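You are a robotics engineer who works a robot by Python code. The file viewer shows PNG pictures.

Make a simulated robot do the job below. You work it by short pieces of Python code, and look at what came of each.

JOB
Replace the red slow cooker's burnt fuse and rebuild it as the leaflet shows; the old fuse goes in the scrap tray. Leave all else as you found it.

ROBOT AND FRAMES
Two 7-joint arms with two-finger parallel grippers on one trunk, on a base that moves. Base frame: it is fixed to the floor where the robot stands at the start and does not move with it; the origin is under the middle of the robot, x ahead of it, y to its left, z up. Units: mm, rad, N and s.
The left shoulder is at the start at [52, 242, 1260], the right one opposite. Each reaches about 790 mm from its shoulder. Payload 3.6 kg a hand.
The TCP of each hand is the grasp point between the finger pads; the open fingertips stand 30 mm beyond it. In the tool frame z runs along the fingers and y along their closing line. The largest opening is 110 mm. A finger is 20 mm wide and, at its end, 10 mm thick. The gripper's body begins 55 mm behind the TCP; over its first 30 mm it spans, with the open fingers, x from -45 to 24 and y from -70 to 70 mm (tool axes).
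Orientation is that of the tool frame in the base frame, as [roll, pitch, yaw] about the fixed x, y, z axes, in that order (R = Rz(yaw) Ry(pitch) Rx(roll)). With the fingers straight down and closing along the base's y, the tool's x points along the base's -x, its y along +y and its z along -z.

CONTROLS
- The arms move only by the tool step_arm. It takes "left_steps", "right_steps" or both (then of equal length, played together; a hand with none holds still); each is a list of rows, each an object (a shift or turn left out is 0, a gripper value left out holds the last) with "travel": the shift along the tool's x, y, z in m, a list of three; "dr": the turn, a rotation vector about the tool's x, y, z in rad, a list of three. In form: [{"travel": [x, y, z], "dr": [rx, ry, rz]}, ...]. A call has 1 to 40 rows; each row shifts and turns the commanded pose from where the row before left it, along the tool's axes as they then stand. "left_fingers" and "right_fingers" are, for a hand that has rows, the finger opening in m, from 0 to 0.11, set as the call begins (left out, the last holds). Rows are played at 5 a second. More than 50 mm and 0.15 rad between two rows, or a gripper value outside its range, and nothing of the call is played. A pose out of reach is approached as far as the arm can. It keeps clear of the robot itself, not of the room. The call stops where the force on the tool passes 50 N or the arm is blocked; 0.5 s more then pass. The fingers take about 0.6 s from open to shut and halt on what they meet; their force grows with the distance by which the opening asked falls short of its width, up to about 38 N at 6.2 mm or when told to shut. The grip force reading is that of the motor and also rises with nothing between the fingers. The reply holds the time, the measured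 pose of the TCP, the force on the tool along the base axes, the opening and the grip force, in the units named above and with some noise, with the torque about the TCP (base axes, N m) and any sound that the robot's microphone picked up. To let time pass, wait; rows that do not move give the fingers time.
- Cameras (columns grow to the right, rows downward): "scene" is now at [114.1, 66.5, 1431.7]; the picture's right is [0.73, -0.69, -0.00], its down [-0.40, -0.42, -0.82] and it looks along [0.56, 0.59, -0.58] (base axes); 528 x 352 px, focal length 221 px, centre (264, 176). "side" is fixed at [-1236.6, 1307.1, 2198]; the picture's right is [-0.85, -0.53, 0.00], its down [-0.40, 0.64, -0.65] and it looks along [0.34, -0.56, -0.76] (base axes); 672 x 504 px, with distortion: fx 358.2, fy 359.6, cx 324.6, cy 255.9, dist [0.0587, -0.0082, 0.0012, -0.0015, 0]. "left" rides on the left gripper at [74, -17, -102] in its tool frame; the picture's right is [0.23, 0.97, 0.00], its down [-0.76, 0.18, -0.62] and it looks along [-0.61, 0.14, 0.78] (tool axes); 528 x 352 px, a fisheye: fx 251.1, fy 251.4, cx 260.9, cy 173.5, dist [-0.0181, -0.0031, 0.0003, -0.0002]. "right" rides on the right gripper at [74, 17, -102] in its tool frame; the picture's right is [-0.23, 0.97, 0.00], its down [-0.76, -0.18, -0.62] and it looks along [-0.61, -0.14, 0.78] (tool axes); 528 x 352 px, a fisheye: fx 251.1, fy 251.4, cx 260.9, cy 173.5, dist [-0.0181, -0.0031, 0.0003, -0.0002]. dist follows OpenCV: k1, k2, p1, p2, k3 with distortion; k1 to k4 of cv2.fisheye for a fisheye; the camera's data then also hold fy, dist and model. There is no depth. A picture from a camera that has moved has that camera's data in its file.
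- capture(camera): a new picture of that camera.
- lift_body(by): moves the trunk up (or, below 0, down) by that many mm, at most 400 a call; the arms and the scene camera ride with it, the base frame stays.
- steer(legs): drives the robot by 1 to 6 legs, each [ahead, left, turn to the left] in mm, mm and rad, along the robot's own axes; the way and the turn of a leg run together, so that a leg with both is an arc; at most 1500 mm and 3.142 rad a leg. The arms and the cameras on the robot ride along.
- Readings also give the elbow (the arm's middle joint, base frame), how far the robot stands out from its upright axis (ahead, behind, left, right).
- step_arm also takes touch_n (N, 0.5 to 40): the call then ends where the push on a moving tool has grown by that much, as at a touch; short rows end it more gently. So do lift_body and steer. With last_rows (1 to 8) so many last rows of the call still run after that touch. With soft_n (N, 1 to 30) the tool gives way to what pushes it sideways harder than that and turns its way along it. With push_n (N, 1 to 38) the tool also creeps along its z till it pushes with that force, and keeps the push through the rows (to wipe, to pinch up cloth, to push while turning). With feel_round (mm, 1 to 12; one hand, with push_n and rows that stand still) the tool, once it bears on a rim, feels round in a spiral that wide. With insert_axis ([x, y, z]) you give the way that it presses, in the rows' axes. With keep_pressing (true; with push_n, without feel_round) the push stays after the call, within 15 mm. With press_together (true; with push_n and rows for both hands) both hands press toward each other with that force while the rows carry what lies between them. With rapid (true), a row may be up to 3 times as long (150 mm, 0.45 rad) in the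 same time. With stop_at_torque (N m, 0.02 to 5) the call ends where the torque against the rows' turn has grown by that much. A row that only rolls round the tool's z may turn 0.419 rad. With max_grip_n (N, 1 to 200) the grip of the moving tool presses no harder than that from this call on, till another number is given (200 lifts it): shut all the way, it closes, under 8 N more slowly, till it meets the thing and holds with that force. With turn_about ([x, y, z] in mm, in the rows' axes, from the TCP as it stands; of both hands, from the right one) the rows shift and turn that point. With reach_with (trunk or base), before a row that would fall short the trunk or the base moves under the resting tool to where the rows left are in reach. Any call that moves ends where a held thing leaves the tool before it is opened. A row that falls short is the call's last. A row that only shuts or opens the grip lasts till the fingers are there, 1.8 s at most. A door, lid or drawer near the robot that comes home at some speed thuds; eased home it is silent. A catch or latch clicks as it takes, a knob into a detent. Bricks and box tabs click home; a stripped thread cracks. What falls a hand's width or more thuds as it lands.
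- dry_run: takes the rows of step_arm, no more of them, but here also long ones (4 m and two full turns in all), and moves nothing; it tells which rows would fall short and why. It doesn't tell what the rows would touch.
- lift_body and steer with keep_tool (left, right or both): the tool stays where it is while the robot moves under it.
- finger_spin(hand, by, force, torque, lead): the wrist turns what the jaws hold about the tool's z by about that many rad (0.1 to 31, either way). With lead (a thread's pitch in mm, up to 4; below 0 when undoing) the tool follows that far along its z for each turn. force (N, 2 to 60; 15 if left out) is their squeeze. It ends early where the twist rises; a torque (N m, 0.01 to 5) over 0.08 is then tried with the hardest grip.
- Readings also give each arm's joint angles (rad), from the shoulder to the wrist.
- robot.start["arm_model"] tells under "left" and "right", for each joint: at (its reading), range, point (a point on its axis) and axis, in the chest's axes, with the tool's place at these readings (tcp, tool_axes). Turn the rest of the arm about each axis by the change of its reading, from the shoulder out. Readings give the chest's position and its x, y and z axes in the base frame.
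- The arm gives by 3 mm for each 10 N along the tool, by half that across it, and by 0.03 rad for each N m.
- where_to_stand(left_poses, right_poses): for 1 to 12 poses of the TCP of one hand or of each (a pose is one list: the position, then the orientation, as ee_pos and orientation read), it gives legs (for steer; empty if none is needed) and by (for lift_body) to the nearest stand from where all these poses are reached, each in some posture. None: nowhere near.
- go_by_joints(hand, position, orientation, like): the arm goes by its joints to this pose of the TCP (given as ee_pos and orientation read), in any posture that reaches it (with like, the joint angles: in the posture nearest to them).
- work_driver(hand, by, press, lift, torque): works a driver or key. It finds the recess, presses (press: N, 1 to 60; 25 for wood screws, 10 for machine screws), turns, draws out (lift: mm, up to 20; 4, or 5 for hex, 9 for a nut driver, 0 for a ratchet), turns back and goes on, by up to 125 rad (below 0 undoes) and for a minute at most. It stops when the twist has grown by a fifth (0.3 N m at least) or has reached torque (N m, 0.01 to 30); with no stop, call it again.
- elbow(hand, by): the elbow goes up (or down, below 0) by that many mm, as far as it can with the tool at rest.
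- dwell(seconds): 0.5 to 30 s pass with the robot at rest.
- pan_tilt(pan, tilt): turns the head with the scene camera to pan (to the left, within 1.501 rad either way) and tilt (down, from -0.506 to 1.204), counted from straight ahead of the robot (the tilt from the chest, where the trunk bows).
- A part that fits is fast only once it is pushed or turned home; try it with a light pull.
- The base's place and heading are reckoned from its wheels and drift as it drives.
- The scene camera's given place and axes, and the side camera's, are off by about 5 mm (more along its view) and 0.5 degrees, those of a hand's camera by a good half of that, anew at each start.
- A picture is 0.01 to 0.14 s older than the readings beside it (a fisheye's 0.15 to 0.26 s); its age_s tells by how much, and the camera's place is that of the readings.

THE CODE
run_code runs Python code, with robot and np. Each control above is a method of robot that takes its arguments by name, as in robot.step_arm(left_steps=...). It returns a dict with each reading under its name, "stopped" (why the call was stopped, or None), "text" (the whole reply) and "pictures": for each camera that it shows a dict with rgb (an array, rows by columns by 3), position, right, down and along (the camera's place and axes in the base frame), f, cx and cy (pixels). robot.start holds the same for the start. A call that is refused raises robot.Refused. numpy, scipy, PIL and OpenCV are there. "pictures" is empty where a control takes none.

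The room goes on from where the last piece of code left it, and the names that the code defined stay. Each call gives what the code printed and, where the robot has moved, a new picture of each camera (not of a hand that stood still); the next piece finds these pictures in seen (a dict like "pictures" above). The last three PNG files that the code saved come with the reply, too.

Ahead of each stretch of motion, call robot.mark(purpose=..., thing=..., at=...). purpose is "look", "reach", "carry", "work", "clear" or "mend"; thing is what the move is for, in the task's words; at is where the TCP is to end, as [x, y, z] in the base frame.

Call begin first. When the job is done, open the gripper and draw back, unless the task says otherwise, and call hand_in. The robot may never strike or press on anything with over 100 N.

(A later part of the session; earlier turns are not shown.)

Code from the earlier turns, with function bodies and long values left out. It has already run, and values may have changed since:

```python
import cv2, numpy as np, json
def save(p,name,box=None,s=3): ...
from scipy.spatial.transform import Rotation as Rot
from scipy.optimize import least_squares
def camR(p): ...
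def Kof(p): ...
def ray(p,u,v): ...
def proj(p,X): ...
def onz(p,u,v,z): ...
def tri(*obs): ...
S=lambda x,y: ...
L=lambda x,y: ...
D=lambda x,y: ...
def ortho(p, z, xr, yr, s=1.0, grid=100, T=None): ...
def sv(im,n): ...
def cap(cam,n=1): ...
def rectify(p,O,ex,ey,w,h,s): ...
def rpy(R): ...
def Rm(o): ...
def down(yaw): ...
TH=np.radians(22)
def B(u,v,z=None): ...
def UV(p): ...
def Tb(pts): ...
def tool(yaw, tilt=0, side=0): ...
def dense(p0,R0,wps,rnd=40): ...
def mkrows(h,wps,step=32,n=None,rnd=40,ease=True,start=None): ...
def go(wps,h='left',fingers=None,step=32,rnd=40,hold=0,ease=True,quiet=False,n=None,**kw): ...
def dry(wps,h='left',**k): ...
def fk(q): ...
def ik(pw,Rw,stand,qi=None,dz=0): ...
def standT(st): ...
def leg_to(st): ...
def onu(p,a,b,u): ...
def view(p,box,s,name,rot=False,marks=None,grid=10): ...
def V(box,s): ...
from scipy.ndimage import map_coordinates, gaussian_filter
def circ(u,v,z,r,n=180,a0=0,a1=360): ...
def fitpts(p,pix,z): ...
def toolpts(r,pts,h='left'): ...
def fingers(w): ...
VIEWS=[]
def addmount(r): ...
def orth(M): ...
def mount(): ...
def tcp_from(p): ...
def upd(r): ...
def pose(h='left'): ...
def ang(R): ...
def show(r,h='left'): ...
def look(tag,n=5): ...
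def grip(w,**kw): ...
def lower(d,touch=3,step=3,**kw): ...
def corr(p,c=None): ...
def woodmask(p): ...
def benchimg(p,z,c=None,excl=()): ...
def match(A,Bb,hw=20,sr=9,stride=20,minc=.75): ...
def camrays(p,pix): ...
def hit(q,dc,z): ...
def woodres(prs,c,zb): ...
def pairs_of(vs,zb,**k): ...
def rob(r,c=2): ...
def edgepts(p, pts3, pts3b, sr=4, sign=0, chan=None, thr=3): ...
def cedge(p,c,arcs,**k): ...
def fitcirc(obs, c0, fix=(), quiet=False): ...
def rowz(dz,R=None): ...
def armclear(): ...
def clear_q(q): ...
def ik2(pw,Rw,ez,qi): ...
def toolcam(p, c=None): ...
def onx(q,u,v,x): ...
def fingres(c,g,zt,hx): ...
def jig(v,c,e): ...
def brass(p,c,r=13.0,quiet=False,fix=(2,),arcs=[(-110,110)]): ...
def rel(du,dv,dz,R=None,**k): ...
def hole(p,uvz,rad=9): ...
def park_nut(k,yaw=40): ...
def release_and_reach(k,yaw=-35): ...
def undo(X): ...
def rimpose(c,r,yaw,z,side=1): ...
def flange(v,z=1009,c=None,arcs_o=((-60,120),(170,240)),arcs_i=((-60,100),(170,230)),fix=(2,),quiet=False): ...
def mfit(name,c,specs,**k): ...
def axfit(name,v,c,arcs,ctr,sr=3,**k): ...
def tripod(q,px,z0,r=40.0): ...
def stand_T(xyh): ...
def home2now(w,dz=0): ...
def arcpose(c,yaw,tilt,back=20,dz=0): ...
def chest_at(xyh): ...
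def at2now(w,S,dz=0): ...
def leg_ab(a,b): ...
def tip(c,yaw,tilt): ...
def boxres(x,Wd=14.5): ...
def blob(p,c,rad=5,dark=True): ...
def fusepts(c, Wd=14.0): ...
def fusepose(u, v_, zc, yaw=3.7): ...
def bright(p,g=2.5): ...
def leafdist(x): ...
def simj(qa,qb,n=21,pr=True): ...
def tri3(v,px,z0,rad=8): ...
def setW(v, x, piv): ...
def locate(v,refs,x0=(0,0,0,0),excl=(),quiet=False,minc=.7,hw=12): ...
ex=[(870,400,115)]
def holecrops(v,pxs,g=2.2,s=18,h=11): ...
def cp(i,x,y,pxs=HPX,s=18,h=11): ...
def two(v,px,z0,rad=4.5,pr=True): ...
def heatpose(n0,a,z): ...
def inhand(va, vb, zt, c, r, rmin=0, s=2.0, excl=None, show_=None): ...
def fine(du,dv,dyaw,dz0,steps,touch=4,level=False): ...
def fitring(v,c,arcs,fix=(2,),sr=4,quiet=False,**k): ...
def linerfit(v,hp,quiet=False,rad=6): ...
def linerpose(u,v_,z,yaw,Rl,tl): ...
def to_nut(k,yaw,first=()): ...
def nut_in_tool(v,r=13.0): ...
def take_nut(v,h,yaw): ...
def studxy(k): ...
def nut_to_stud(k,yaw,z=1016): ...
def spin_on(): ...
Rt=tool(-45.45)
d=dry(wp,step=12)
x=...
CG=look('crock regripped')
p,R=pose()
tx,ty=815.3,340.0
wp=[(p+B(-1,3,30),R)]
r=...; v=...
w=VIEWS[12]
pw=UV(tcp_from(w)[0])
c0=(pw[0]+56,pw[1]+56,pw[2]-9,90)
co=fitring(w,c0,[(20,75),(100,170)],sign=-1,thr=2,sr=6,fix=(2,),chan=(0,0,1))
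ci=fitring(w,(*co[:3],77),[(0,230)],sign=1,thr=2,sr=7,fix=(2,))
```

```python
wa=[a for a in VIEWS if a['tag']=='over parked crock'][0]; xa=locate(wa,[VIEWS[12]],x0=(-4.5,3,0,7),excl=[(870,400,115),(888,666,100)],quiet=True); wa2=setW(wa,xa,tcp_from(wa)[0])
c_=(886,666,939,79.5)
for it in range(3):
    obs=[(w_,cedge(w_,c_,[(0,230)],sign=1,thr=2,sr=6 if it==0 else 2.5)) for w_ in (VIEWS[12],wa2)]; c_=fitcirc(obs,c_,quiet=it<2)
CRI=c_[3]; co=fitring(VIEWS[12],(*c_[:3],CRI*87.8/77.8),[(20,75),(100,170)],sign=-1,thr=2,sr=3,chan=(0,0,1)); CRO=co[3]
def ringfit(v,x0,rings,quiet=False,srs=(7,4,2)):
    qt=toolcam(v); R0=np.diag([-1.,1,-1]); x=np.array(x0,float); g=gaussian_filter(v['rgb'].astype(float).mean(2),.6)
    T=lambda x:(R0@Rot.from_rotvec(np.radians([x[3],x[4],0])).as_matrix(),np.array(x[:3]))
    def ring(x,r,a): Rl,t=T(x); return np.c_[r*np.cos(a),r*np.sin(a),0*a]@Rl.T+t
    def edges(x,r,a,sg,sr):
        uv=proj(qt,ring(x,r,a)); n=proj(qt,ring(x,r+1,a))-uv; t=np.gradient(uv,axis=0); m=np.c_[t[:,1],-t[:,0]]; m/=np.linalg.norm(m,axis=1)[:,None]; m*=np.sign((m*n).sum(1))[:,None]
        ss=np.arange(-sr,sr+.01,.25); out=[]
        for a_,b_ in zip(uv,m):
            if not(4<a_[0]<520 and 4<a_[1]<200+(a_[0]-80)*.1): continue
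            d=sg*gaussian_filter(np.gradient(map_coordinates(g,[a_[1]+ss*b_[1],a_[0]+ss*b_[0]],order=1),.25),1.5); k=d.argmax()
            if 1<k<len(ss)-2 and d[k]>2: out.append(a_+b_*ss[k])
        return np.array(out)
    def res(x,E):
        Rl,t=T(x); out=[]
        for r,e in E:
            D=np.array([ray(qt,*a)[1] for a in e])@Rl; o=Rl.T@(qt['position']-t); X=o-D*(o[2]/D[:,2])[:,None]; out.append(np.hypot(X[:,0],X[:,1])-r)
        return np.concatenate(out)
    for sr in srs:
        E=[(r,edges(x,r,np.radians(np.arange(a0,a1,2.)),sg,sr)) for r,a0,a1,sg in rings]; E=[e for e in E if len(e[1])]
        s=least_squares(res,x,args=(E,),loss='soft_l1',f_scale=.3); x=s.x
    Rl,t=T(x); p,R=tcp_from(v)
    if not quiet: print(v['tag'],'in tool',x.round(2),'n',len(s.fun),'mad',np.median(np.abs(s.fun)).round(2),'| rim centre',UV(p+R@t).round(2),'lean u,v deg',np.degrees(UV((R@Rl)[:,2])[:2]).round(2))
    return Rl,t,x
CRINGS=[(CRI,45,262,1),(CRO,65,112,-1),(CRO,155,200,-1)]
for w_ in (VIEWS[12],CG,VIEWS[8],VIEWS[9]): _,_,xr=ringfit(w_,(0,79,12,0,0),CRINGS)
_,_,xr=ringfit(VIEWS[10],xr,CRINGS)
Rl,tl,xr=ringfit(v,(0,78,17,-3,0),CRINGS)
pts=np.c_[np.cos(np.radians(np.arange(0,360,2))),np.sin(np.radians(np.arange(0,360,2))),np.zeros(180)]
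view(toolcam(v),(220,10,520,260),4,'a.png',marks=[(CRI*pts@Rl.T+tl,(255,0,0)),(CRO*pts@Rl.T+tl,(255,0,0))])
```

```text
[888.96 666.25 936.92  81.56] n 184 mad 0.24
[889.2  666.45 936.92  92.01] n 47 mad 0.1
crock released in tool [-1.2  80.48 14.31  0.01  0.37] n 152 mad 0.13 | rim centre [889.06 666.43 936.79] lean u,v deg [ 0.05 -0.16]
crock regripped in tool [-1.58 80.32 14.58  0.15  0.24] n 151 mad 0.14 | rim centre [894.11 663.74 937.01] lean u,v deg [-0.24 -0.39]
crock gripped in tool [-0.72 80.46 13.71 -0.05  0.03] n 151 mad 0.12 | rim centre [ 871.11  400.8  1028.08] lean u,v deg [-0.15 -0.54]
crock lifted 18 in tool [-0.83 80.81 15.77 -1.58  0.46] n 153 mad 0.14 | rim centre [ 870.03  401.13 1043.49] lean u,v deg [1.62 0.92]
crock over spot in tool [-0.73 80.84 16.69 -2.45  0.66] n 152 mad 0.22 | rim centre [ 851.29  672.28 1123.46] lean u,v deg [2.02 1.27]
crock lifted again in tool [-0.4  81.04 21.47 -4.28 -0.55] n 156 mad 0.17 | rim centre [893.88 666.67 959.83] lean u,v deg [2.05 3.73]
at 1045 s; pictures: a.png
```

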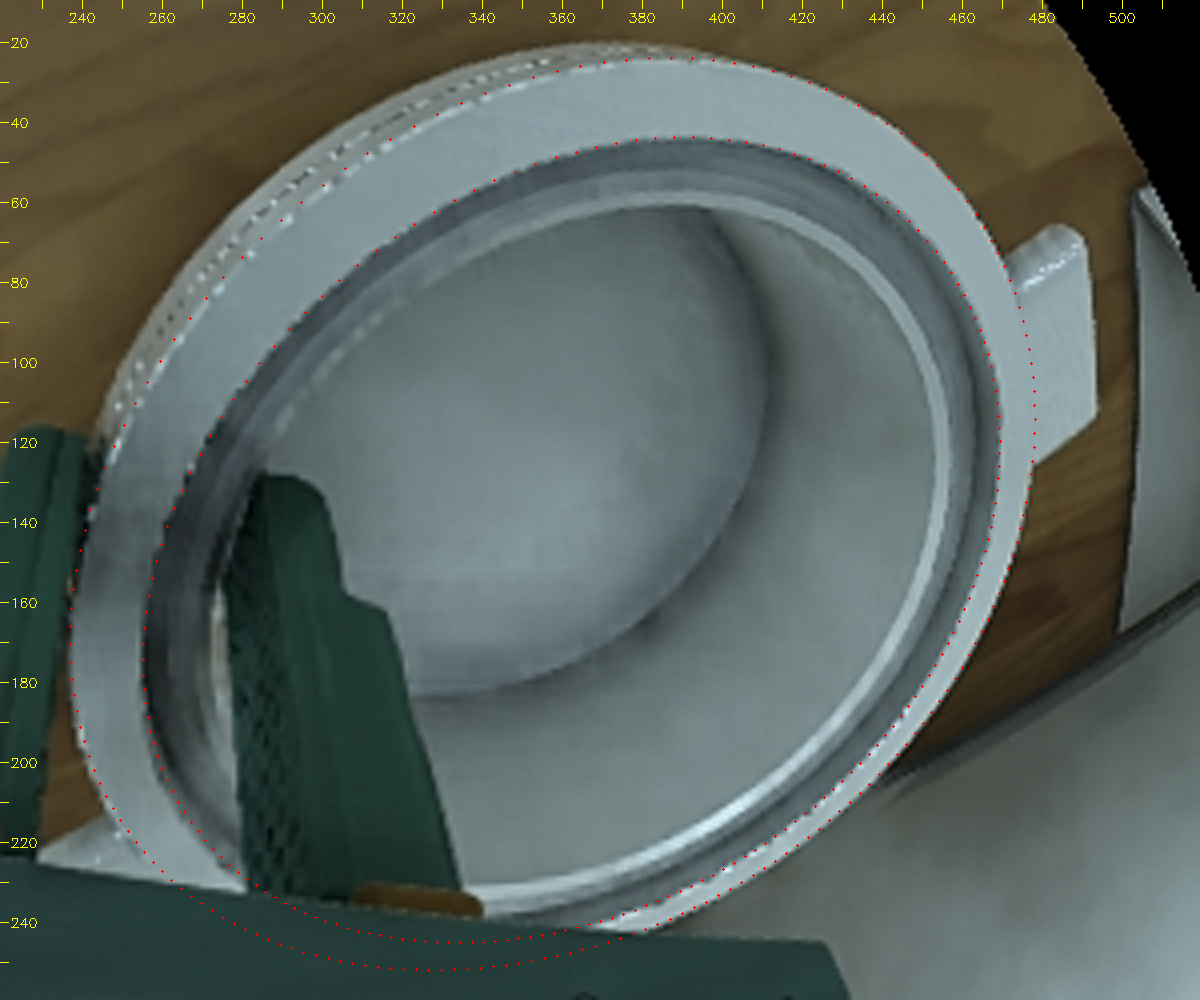

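```python
p,R=pose(); pg=tcp_from(CG)[0]
robot.mark(purpose='mend',thing='crock',at=list(map(float,pg-[0,0,3])))
wp=[(pg+[0,0,9],tool(-45.3)),(pg+[0,0,-.3],tool(-45.3))]
d=dry(wp+[(pg-[0,0,4],tool(-45.3))],step=5)
if 'every row' in d['text']:
    r=go(wp,step=5,rnd=2,hold=1); print('clear',armclear())
    v=look('crock back down'); ringfit(v,(0,80,16,-1,0),CRINGS)
```

```text
every row is in reach
t 1047.9 stop: None | uvz [836.2 609.6 953. ] yaw/tilt/side [-45.35  -0.53   1.33] F [-1.2 -0.8 -2.4] M [ 0.15 -0.08 -0.01] w 22.6 gf 37.9 elb [ 578.  501. 1234.] q [ 2.36  2.06 -2.35  0.62  1.86 -1.47 -0.64]
clear 66
crock back down in tool [-0.5  80.38 17.04 -1.31 -0.52] n 153 mad 0.14 | rim centre [893.9  666.11 937.86] lean u,v deg [-0.01 -0.02]
at 1048 s; pictures: scene, left, side
```

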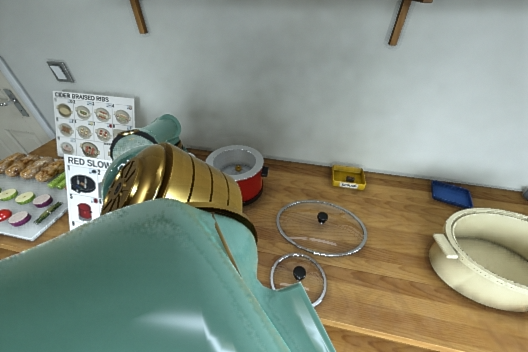

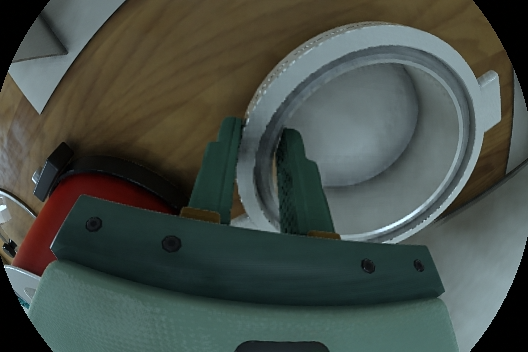

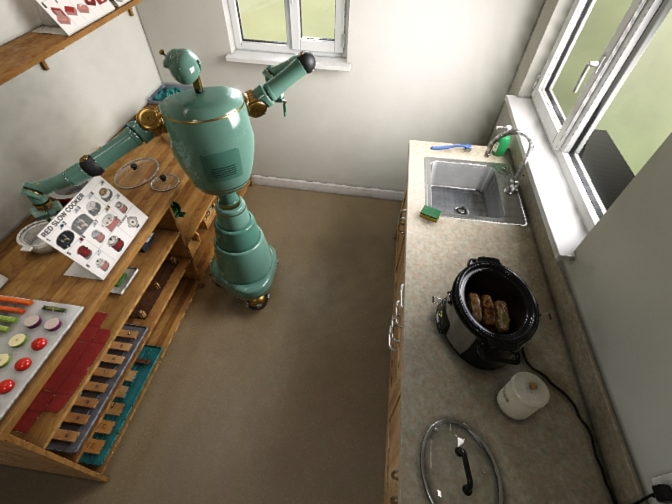

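```python
r=grip(36)
r=upd(robot.elbow(hand='left',by=18)); show(r); print('clear',armclear())
v=look('crock open'); Rl,tl,xr=ringfit(v,(0,80,14,0,0),CRINGS)
p,R=pose(); ctr=p+R@tl; Rt=tool(-45.3); tg=ctr-Rt@np.array([-1.0,80.4,11.2]); print('move',UV(tg-p).round(2))
dry([(tg,Rt)],n=2)
```

```text
t 1049.7 stop: None | uvz [834.8 608.1 952. ] yaw/tilt/side [-44.82  -0.23  -0.07] F [-0.6  0.9 -1.2] M [-0.   -0.01  0.05] w 36.4 gf 0.0 elb [ 585.  500. 1237.] q [ 2.4   2.05 -2.37  0.57  1.88 -1.5  -0.65]
t 1050.5 stop: None | uvz [834.8 608.  952.2] yaw/tilt/side [-44.92  -0.31   0.  ] F [ 0.2 -0.1  0.4] M [ 0.02  0.01 -0.01] w 36.4 gf 0.1 elb [ 588.  497. 1251.] q [ 2.27  1.98 -2.54  0.58  2.12 -1.39 -0.7 ]
clear 81
crock open in tool [-0.52 81.33 14.94  0.35 -0.21] n 152 mad 0.12 | rim centre [892.55 665.26 937.26] lean u,v deg [-0.18 -0.32]
move [-0.12  1.45 -3.74]
every row is in reach
at 1050 s; pictures: scene, left, side
```

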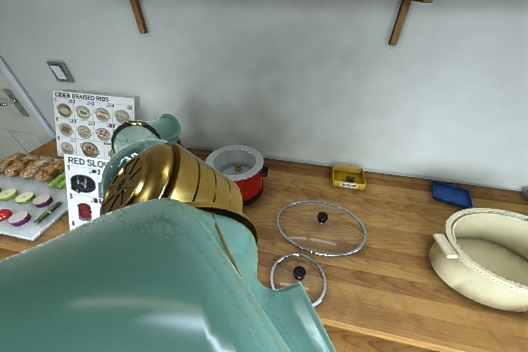

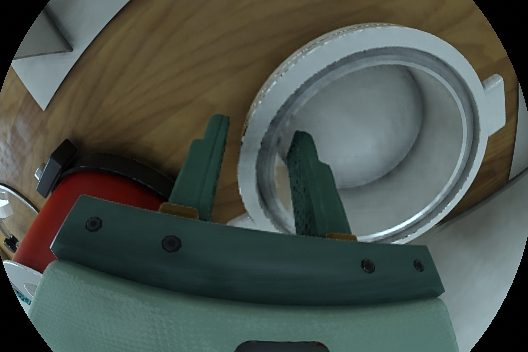

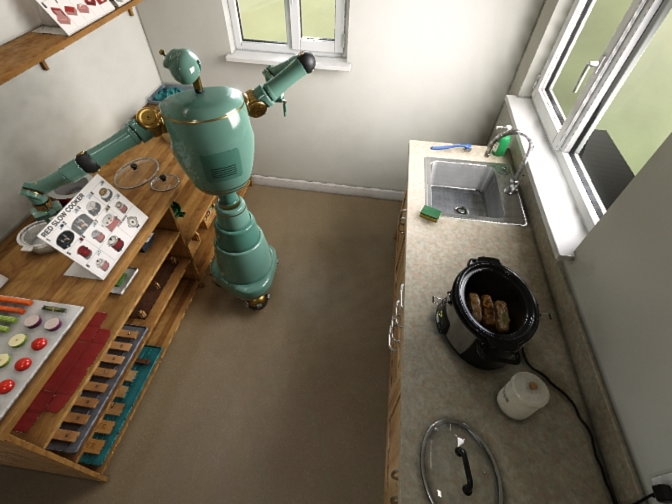

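```python
r=go([(tg,Rt)],n=2,hold=1); print('clear',armclear())
r=grip(0,max_grip_n=200); CG=look('crock regripped deeper'); ringfit(CG,(0,80,11,0,0),CRINGS); p,R=pose()
robot.mark(purpose='carry',thing='crock',at=list(map(float,B(tx,ty,1039))))
if 21<r['left_grip_width']<25:
    r=go([(p+B(-2,1,30),R)],n=8,hold=2); print('clear',armclear())
    v=look('crock lifted 2'); Rl,tl,xr=ringfit(v,(0,80,14,-2,0),CRINGS)
```

```text
t 1051.1 stop: None | uvz [835.4 610.  948.1] yaw/tilt/side [-45.37  -0.27  -0.13] F [ 0.7 -1.2 -0.2] M [-0.02  0.01  0.02] w 36.4 gf 0.1 elb [ 591.  498. 1244.] q [ 2.34  1.98 -2.58  0.53  2.11 -1.39 -0.73]
clear 76
t 1051.7 stop: None | uvz [835.3 610.  948. ] yaw/tilt/side [-45.39  -0.3   -0.05] F [-1.  -0.4  0.4] M [ 0.09 -0.02  0.01] w 23.0 gf 37.6 elb [ 591.  498. 1244.] q [ 2.34  1.98 -2.58  0.53  2.11 -1.39 -0.73]
crock regripped deeper in tool [-1.03 80.32 10.59  0.55 -0.15] n 149 mad 0.15 | rim centre [893.16 665.76 937.34] lean u,v deg [-0.25 -0.46]
t 1054.8 stop: None | uvz [833.8 611.6 976.4] yaw/tilt/side [-45.55  -0.08  -0.46] F [-0.3 -0.4 -8.1] M [-0.46  0.48 -0.01] w 23.0 gf 37.8 elb [ 574.  512. 1248.] q [ 2.24  2.07 -2.22  0.69  1.91 -1.56 -0.59]
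clear 80
crock lifted 2 in tool [-0.52 80.81 13.74 -2.02  0.49] n 153 mad 0.14 | rim centre [891.74 667.75 961.95] lean u,v deg [2.18 1.33]
at 1055 s; pictures: scene, left, side
```

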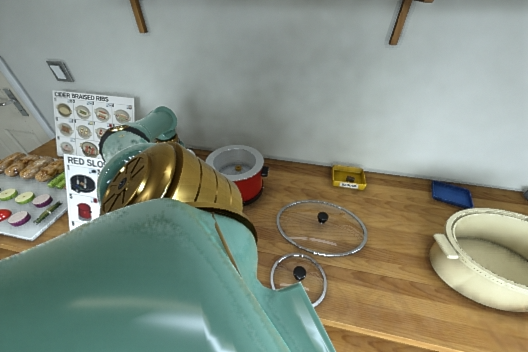

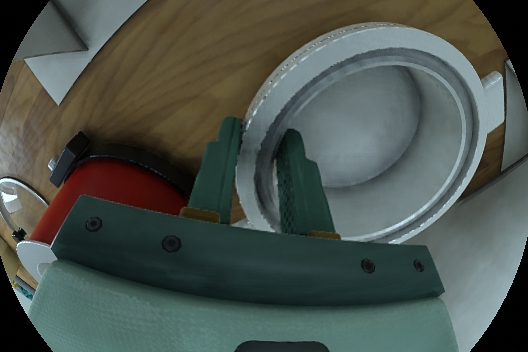

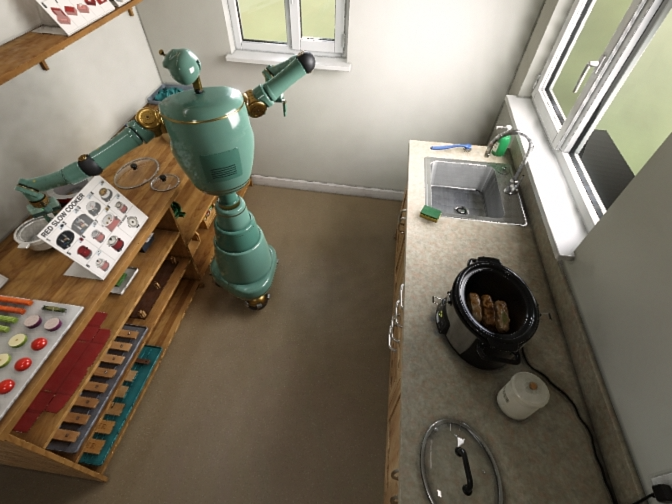

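```python
def crockpose(u,v_,z,yaw=-45.5):
    Rt=Rot.from_euler('z',TH+np.radians(yaw)).as_matrix()@Rl.T; return (B(u,v_,z)-Rt@tl,Rt)
p,R=pose(); w=crockpose(873.3,395.6,1098); print(UV(w[0]),ang(w[1]))
wp=[(B(818,612,1138),w[1]),(w[0]+[0,0,28],w[1]),w]
d=dry(wp+[crockpose(873.3,395.6,1026)],step=22,rnd=40)
if 'every row' in d['text']:
    r=go(wp,step=20,rnd=40,hold=2); print('clear',armclear())
    v=look('crock over liner',n=8); Rl,tl,xr=ringfit(v,xr,CRINGS)
    view(corr(v),(200,0,520,260),4,'a.png',marks=[(circ(873.3,395.6,1010,106.5),(255,0,0)),(circ(873.3,395.6,1010,78.7),(255,0,0))])
```

```text
[ 814.916  339.101 1108.876] [-45.509   0.492   2.024]
every row is in reach
t 1061.0 stop: None | uvz [ 814.7  336.5 1107.3] yaw/tilt/side [-45.64   0.48   2.46] F [-0.5 -0.8 -8.9] M [-0.43  0.51  0.04] w 23.0 gf 38.3 elb [ 586.  520. 1336.] q [ 1.51  1.96 -1.59  1.76  2.07 -1.72  0.54]
clear 180
crock over liner in tool [-0.66 80.92 14.67 -2.53  0.75] n 153 mad 0.14 | rim centre [ 873.48  392.94 1096.09] lean u,v deg [ 0.23 -0.14]
at 1061 s; pictures: scene, left, side, a.png
```

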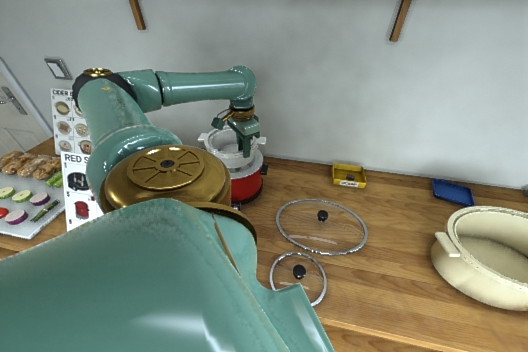

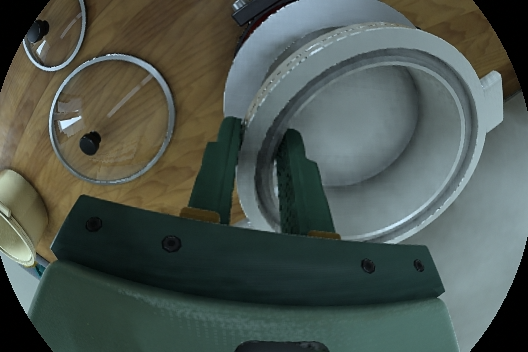

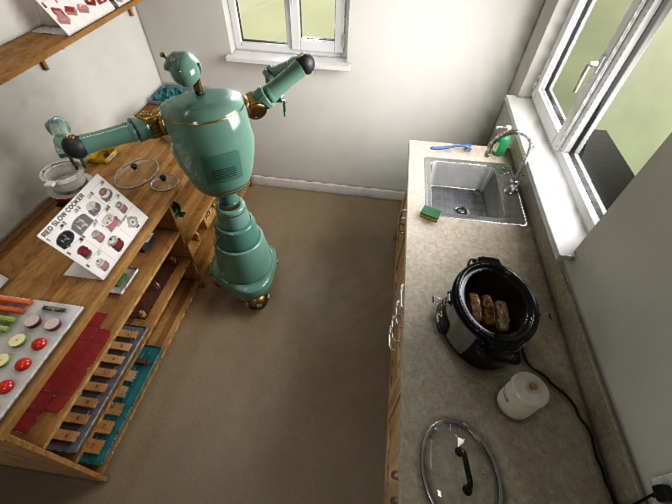

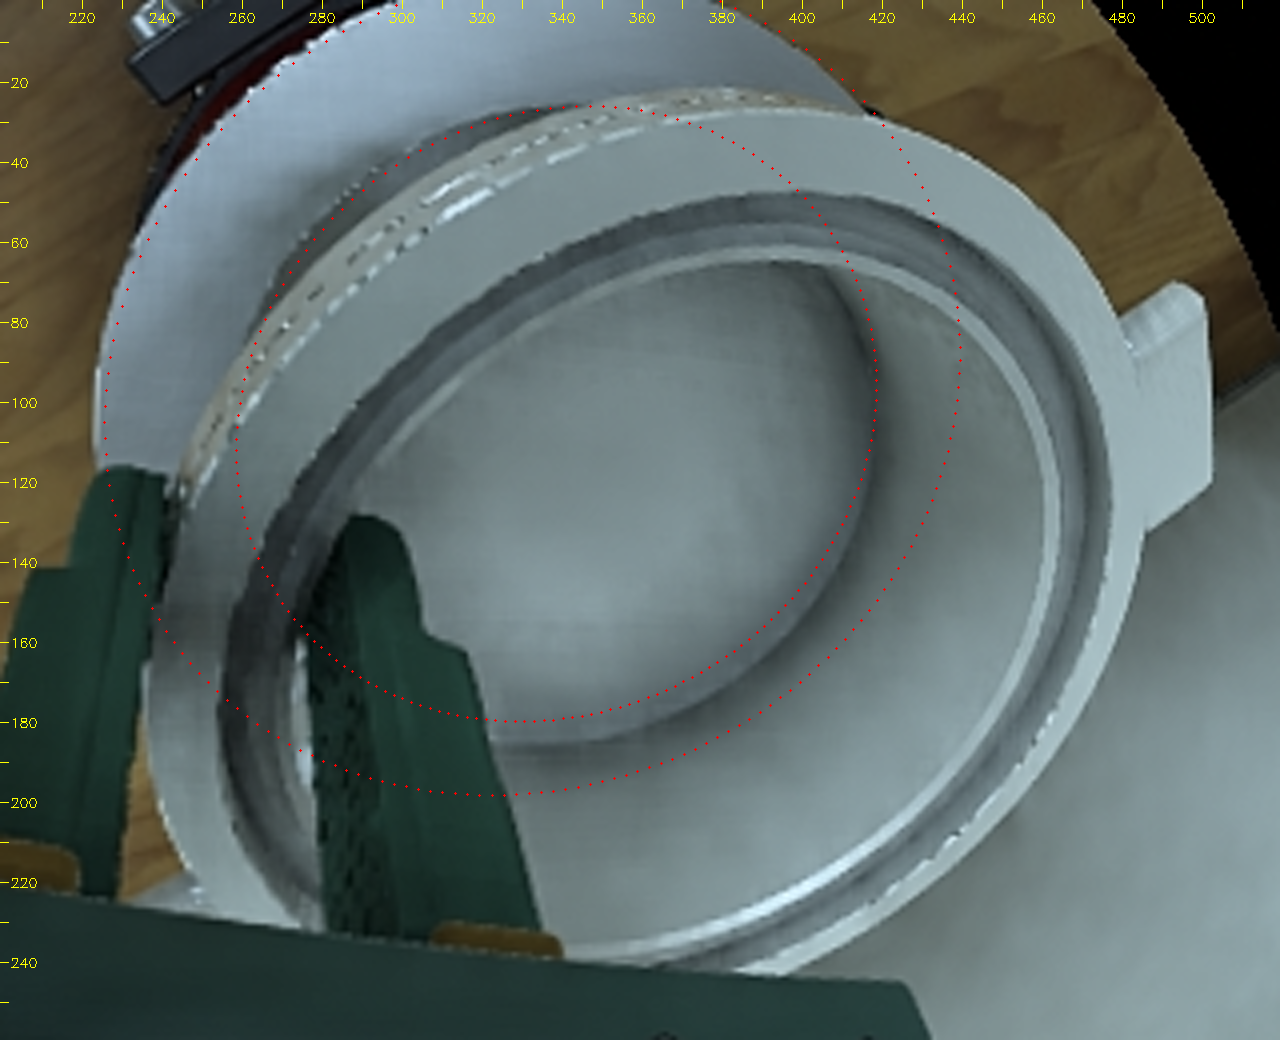

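```python
c=fitring(v,(872,394,1010,106.5),[(108,128),(180,240)],sign=-1,thr=2,fix=(3,),chan=(0,0,1))
c=fitring(v,(872,394,1010,106.5),[(108,128),(180,240)],sign=-1,thr=2,fix=(2,3),chan=(0,0,1))
for i in (6,8):
    x=locate(v,[VIEWS[i]],x0=(-2,5,0,8),excl=ex); p,R=pose(); Wq=setW(v,x,p)['W']; print(' crock centre in frame',i,UV(Wq[0]@(p+R@tl)+Wq[1]).round(2))
    fitring(VIEWS[i],(870,400,1010,106.5),[(108,128),(180,240)] if i==6 else [(115,140),(175,215)],sign=-1,thr=2,fix=(2,3),chan=(0,0,1))
```

```text
[ 872.22  393.27 1010.16  106.5 ] n 29 mad 0.16
[ 872.22  393.31 1010.    106.5 ] n 29 mad 0.16
offset [-1.06  6.92  0.73  8.63] sd [0.03 0.07 0.1  0.45] n 48 mad mm 0.06 | tcp in ref frame [ 813.63  343.43 1108.  ] yaw -45.15
 crock centre in frame 6 [ 871.93  400.36 1096.82]
[ 871.4   401.51 1010.    106.5 ] n 32 mad 0.18
offset [-0.76  6.63  0.98 10.61] sd [0.03 0.06 0.09 0.4 ] n 52 mad mm 0.08 | tcp in ref frame [ 813.94  343.15 1108.25] yaw -45.04
 crock centre in frame 8 [ 872.12  400.19 1097.07]
[ 871.85  401.06 1010.    106.5 ] n 26 mad 0.16
at 1061 s; pictures: none, as the robot has not moved
```

```python
r=fine(-1.3,.4,0,-3,[4.8]*12+[2]*6,touch=5); print('clear',armclear())
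v=look('crock lowered',n=8); Rl,tl,xr=ringfit(v,xr,CRINGS)
x=locate(v,[VIEWS[8]],x0=x,excl=ex); p,R=pose(); Wq=setW(v,x,p)['W']; print(' crock centre in frame 8',UV(Wq[0]@(p+R@tl)+Wq[1]).round(2))
```

```text
t 1065.4 stop: stopped in row 19 (left hand): the force on the tool changed by as much as was asked; the commanded pose now lies on the row's line, as far along as the tool got | uvz [ 813.3  337.8 1042.2] yaw/tilt/side [-45.75   0.48   2.49] F [-0.3  2.3 -7.5] M [-0.46  0.53 -0.02] w 23.0 gf 37.3 elb [ 598.  509. 1327.] q [ 1.52  1.92 -1.82  1.72  1.92 -1.45  0.44]
  >> stopped in row 19 (left hand): the force on the tool changed by as much as was asked; the commanded pose now lies on the row's line, as far along as the tool got
sunk 65.1
clear 154
crock lowered in tool [-0.67 81.03 14.99 -2.43  0.75] n 154 mad 0.12 | rim centre [ 872.28  394.24 1030.72] lean u,v deg [ 0.15 -0.23]
offset [-2.03  5.4  -1.33 11.44] sd [0.03 0.05 0.06 0.35] n 55 mad mm 0.08 | tcp in ref frame [ 811.26  343.25 1040.84] yaw -45.1
 crock centre in frame 8 [ 869.6   400.31 1029.39]
at 1065 s; pictures: scene, left, side
```

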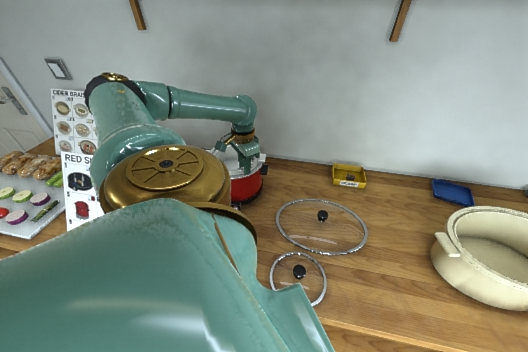

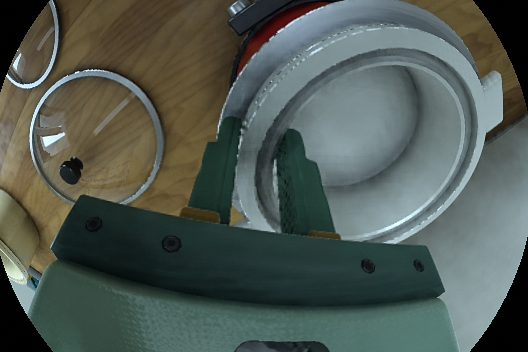

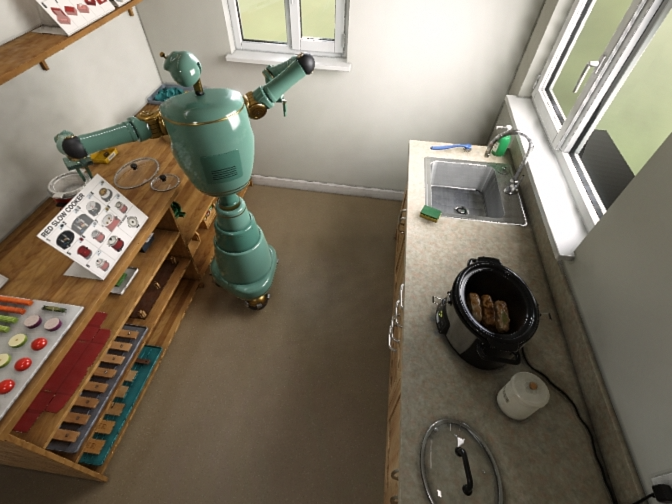

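```python
p,R=pose()
robot.mark(purpose='clear',thing='crock',at=list(map(float,p+[0,0,50])))
r=grip(42)
CD=v=look('crock released in liner',n=8); Rl,tl,xr=ringfit(v,(0,81,15,-2,.7),CRINGS)
x=locate(v,[VIEWS[8]],x0=x,excl=ex); p,R=pose(); Wq=setW(v,x,p)['W']; cc=UV(Wq[0]@(p+R@tl)+Wq[1]); print(' crock centre in frame 8',cc.round(2))
if abs(cc[2]-1028.1)<1.5:
    t=(552.2,126.0); Rt=tool(-40.5)
    robot.mark(purpose='reach',thing='lid',at=list(map(float,B(*t,916.5))))
    wp=[(p+[0,0,48],R),(B(740,265,1090),tool(-43)),(B(565,135,1010),Rt),(B(*t,962),Rt)]
    d=dry(wp+[(B(*t,914),Rt)],step=34,rnd=28)
    if 'every row' in d['text']:
        r=go(wp[:1],step=25)
        r=go(wp[1:],step=34,rnd=28,hold=2,fingers=58); print('clear',armclear())
        v=look('over parked lid')
for i in range(0,6):
    p_,R_=tcp_from(VIEWS[i]); print(i,VIEWS[i]['tag'],UV(p_).round(1),ang(R_).round(1),VIEWS[i]['w'])
save(VIEWS[4],'a.png',s=2); save(VIEWS[1],'b.png',s=2); save(VIEWS[2],'c.png',s=2)
```

```text
t 1066.0 stop: None | uvz [ 813.2  338.6 1040.5] yaw/tilt/side [-45.71   0.34   2.27] F [-0.7 -0.3  1.7] M [-0.06  0.04  0.04] w 41.9 gf 0.2 elb [ 599.  510. 1326.] q [ 1.52  1.91 -1.82  1.71  1.93 -1.45  0.44]
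crock released in liner in tool [-0.19 81.44 15.84 -1.72  0.68] n 154 mad 0.12 | rim centre [ 872.09  395.7  1027.92] lean u,v deg [-0.16 -0.63]
offset [-2.11  3.09  0.74  9.91] sd [0.02 0.05 0.05 0.33] n 52 mad mm 0.05 | tcp in ref frame [ 811.1   341.72 1041.26] yaw -45.14
 crock centre in frame 8 [ 869.42  399.37 1028.65]
every row is in reach
t 1067.6 stop: None | uvz [ 813.2  339.3 1088.4] yaw/tilt/side [-45.66   0.36   2.51] F [ 0.  -0.8  0. ] M [-0.03 -0.02 -0.03] w 41.8 gf 0.1 elb [ 588.  517. 1338.] q [ 1.49  1.96 -1.65  1.75  2.02 -1.62  0.5 ]
t 1071.0 stop: None | uvz [551.5 123.9 963.1] yaw/tilt/side [-40.54   0.08  -0.15] F [ 0.2 -0.3  0.8] M [ 0.02 -0.04 -0.03] w 57.3 gf 0.1 elb [ 685.  351. 1275.] q [ 1.21  1.29 -1.86  2.34  1.38 -1.4   1.88]
clear 160
0 over lid [ 826.3  399.6 1214.6] [-0.5  0.3  0.2] 109.8
1 near lid [ 866.3  402.2 1124.1] [-0.   0.   0.2] 61.6
2 lid lifted [ 871.1  399.8 1115.4] [ 0.   0.1 -0.2] 34.9
3 lid down [578.2 165.9 931.5] [-39.   -0.2   0. ] 34.9
4 lid down [553.3 127.7 917.1] [-40.1  -0.2   0. ] 34.9
5 above lid on bench [553.6 128.8 980.8] [-39.9  -0.4   0.2] 57.7
at 1071 s; pictures: scene, left, side, a.png, b.png, c.png
```

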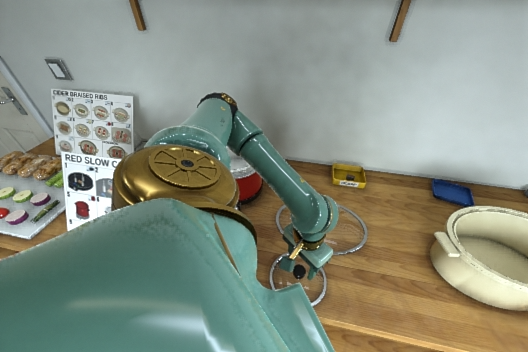

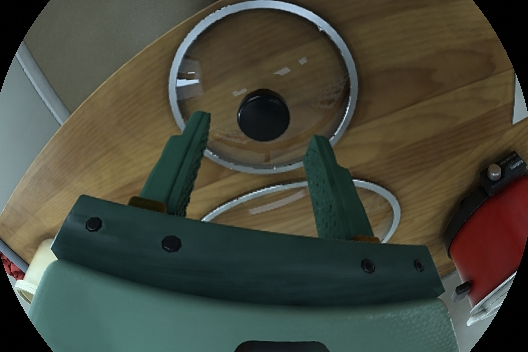

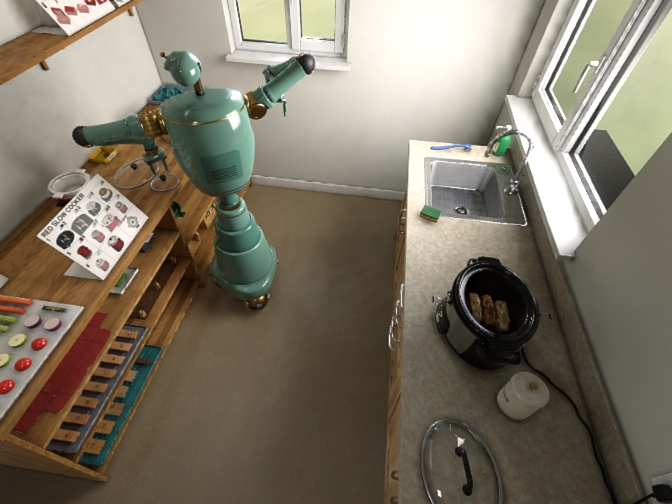

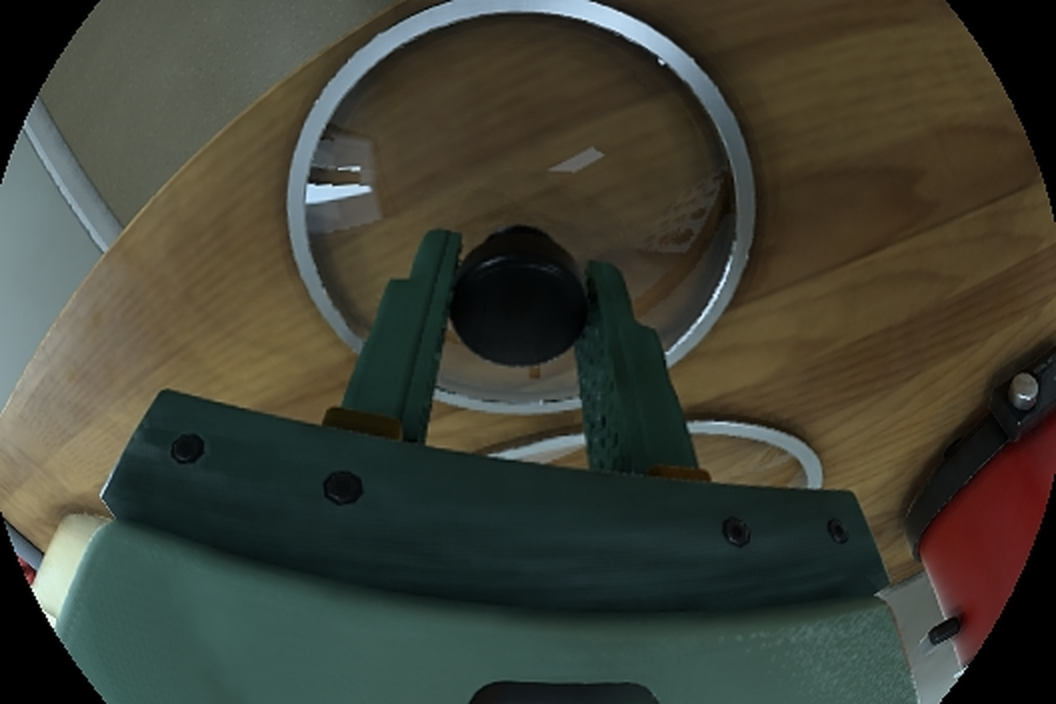

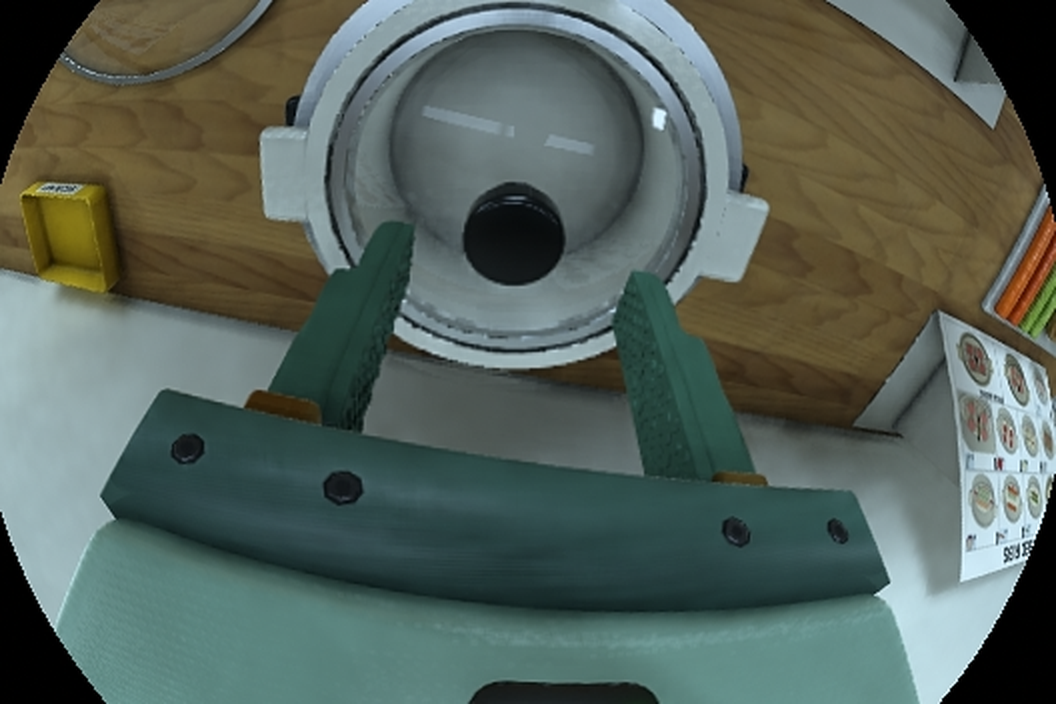

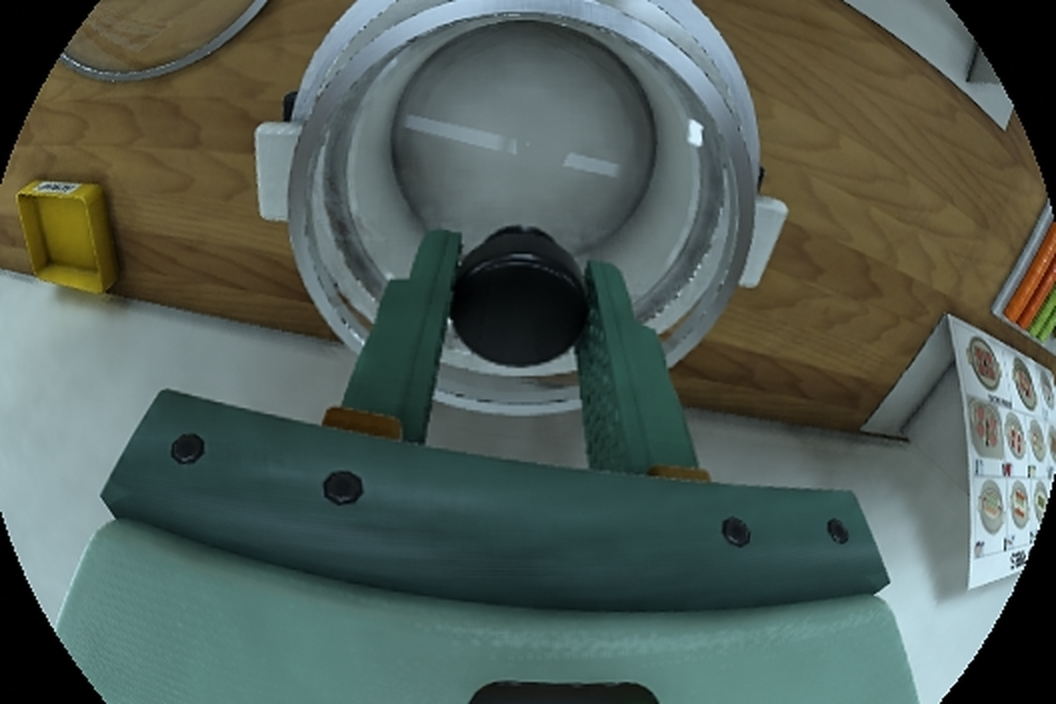

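```python
x=locate(v,[VIEWS[4]],x0=(0,1.6,0,8),excl=[(552,128,95)])
w=VIEWS[4]; pw,Rw=tcp_from(w); pu=UV(pw)
c4=fitring(w,(pu[0],pu[1],867,80),[(-130,-75),(10,80),(190,230)],sign=-1,thr=2,sr=6,chan=(-.3,0,1.3)); print('in tool',(Rw.T@(B(*c4[:3])-pw)).round(2))
p,R=pose(); cn=fitring(v,(552,126,867-x[2],c4[3]),[(-130,90),(185,230)],sign=-1,thr=2,sr=6,chan=(-.3,0,1.3),fix=(3,))
view(corr(v),(150,0,380,200),5,'a.png',marks=[(circ(*cn),(255,0,0))])
```

```text
offset [-0.32  1.56 -0.67  7.17] sd [0.03 0.04 0.03 0.13] n 129 mad mm 0.1 | tcp in ref frame [551.19 125.43 962.39] yaw -40.13
[553.04 128.14 867.    80.6 ] n 60 mad 0.11
in tool [ 0.27  0.16 50.06]
[553.71 125.02 865.76  80.6 ] n 95 mad 0.13
at 1071 s; pictures: a.png
```

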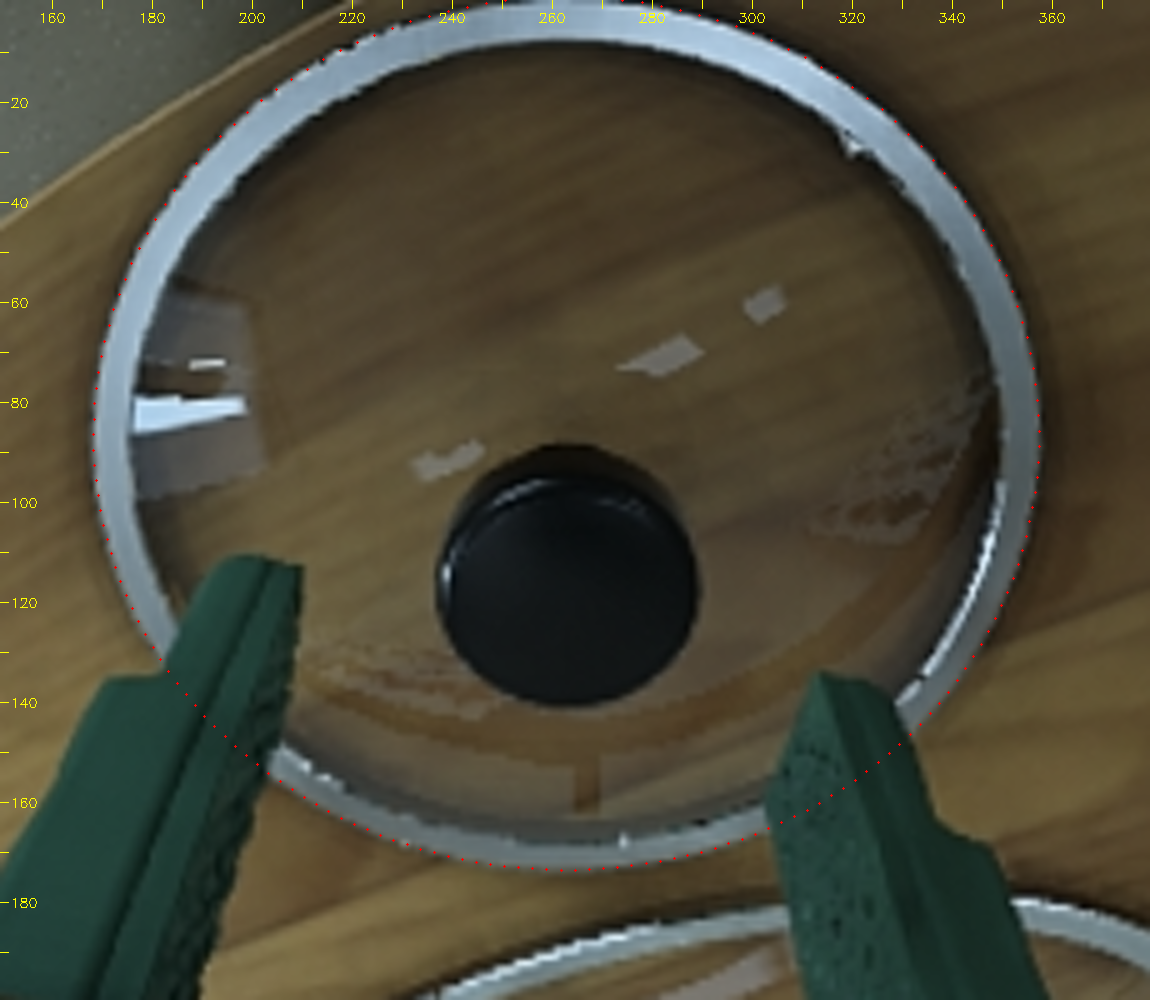

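```python
Rt=tool(-40.5)
wp=[(B(553.8,125.2,938),Rt),(B(553.8,125.2,916.9),Rt)]
d=dry(wp,step=12)
if 'every row' in d['text']:
    r=go(wp,step=12,rnd=5,hold=1); print('clear',armclear())
    w=look('astride lid knob'); p,R=pose(); pu=UV(p)
    c=fitring(w,(pu[0],pu[1],pu[2]-50,80.6),[(-130,-75),(10,80),(190,230)],sign=-1,thr=2,sr=5,chan=(-.3,0,1.3),fix=(3,)); t=R.T@(B(*c[:3])-p); print('in tool',t.round(2))
    if np.abs(t[:2]).max()<2.5 and abs(t[2]-50)<3:
        r=grip(0); p,R=pose()
        robot.mark(purpose='carry',thing='lid',at=list(map(float,B(871.8,395,1075))))
        wp=[(p+[0,0,35],R),(B(675,195,1000),tool(-28)),(B(760,255,1115),tool(-16)),(B(871.8,395,1115),tool(-.5)),(B(871.8,395,1094),tool(-.5))]
        d=dry(wp+[(B(871.8,395,1072),tool(-.5))],step=30,rnd=35)
        if 'every row' in d['text'] and 33<r['left_grip_width']<37:
            r=go(wp,step=28,rnd=35,hold=2); print('clear',armclear())
            v=look('lid over crock',n=8); view(corr(v),(110,0,420,220),4,'a.png')
```

```text
every row is in reach
t 1072.5 stop: None | uvz [553.9 125.8 915.8] yaw/tilt/side [-40.03   0.1    0.01] F [ 0.2  0.7 -0.4] M [-0.01  0.   -0.01] w 57.3 gf 0.0 elb [ 679.  340. 1256.] q [ 1.11  1.23 -1.88  2.22  1.25 -1.28  1.86]
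clear 151
[553.78 126.02 863.68  80.6 ] n 53 mad 0.13
in tool [ 0.32  0.07 52.15]
t 1073.5 stop: None | uvz [554.2 125.5 915.6] yaw/tilt/side [-40.03   0.09   0.02] F [-0.6  0.6  0.2] M [-0.03 -0.01  0.03] w 34.7 gf 38.1 elb [ 679.  338. 1257.] q [ 1.11  1.22 -1.88  2.22  1.25 -1.28  1.86]
every row is in reach
t 1078.6 stop: None | uvz [ 873.5  393.3 1093.9] yaw/tilt/side [-0.79 -0.3  -0.04] F [ 0.   0.3 -1.8] M [-0.01  0.03 -0.03] w 34.7 gf 38.4 elb [ 607.  498. 1338.] q [ 1.4   1.87 -1.58  1.35  2.18 -1.64  0.95]
clear 194
at 1079 s; pictures: scene, left, side, a.png
```

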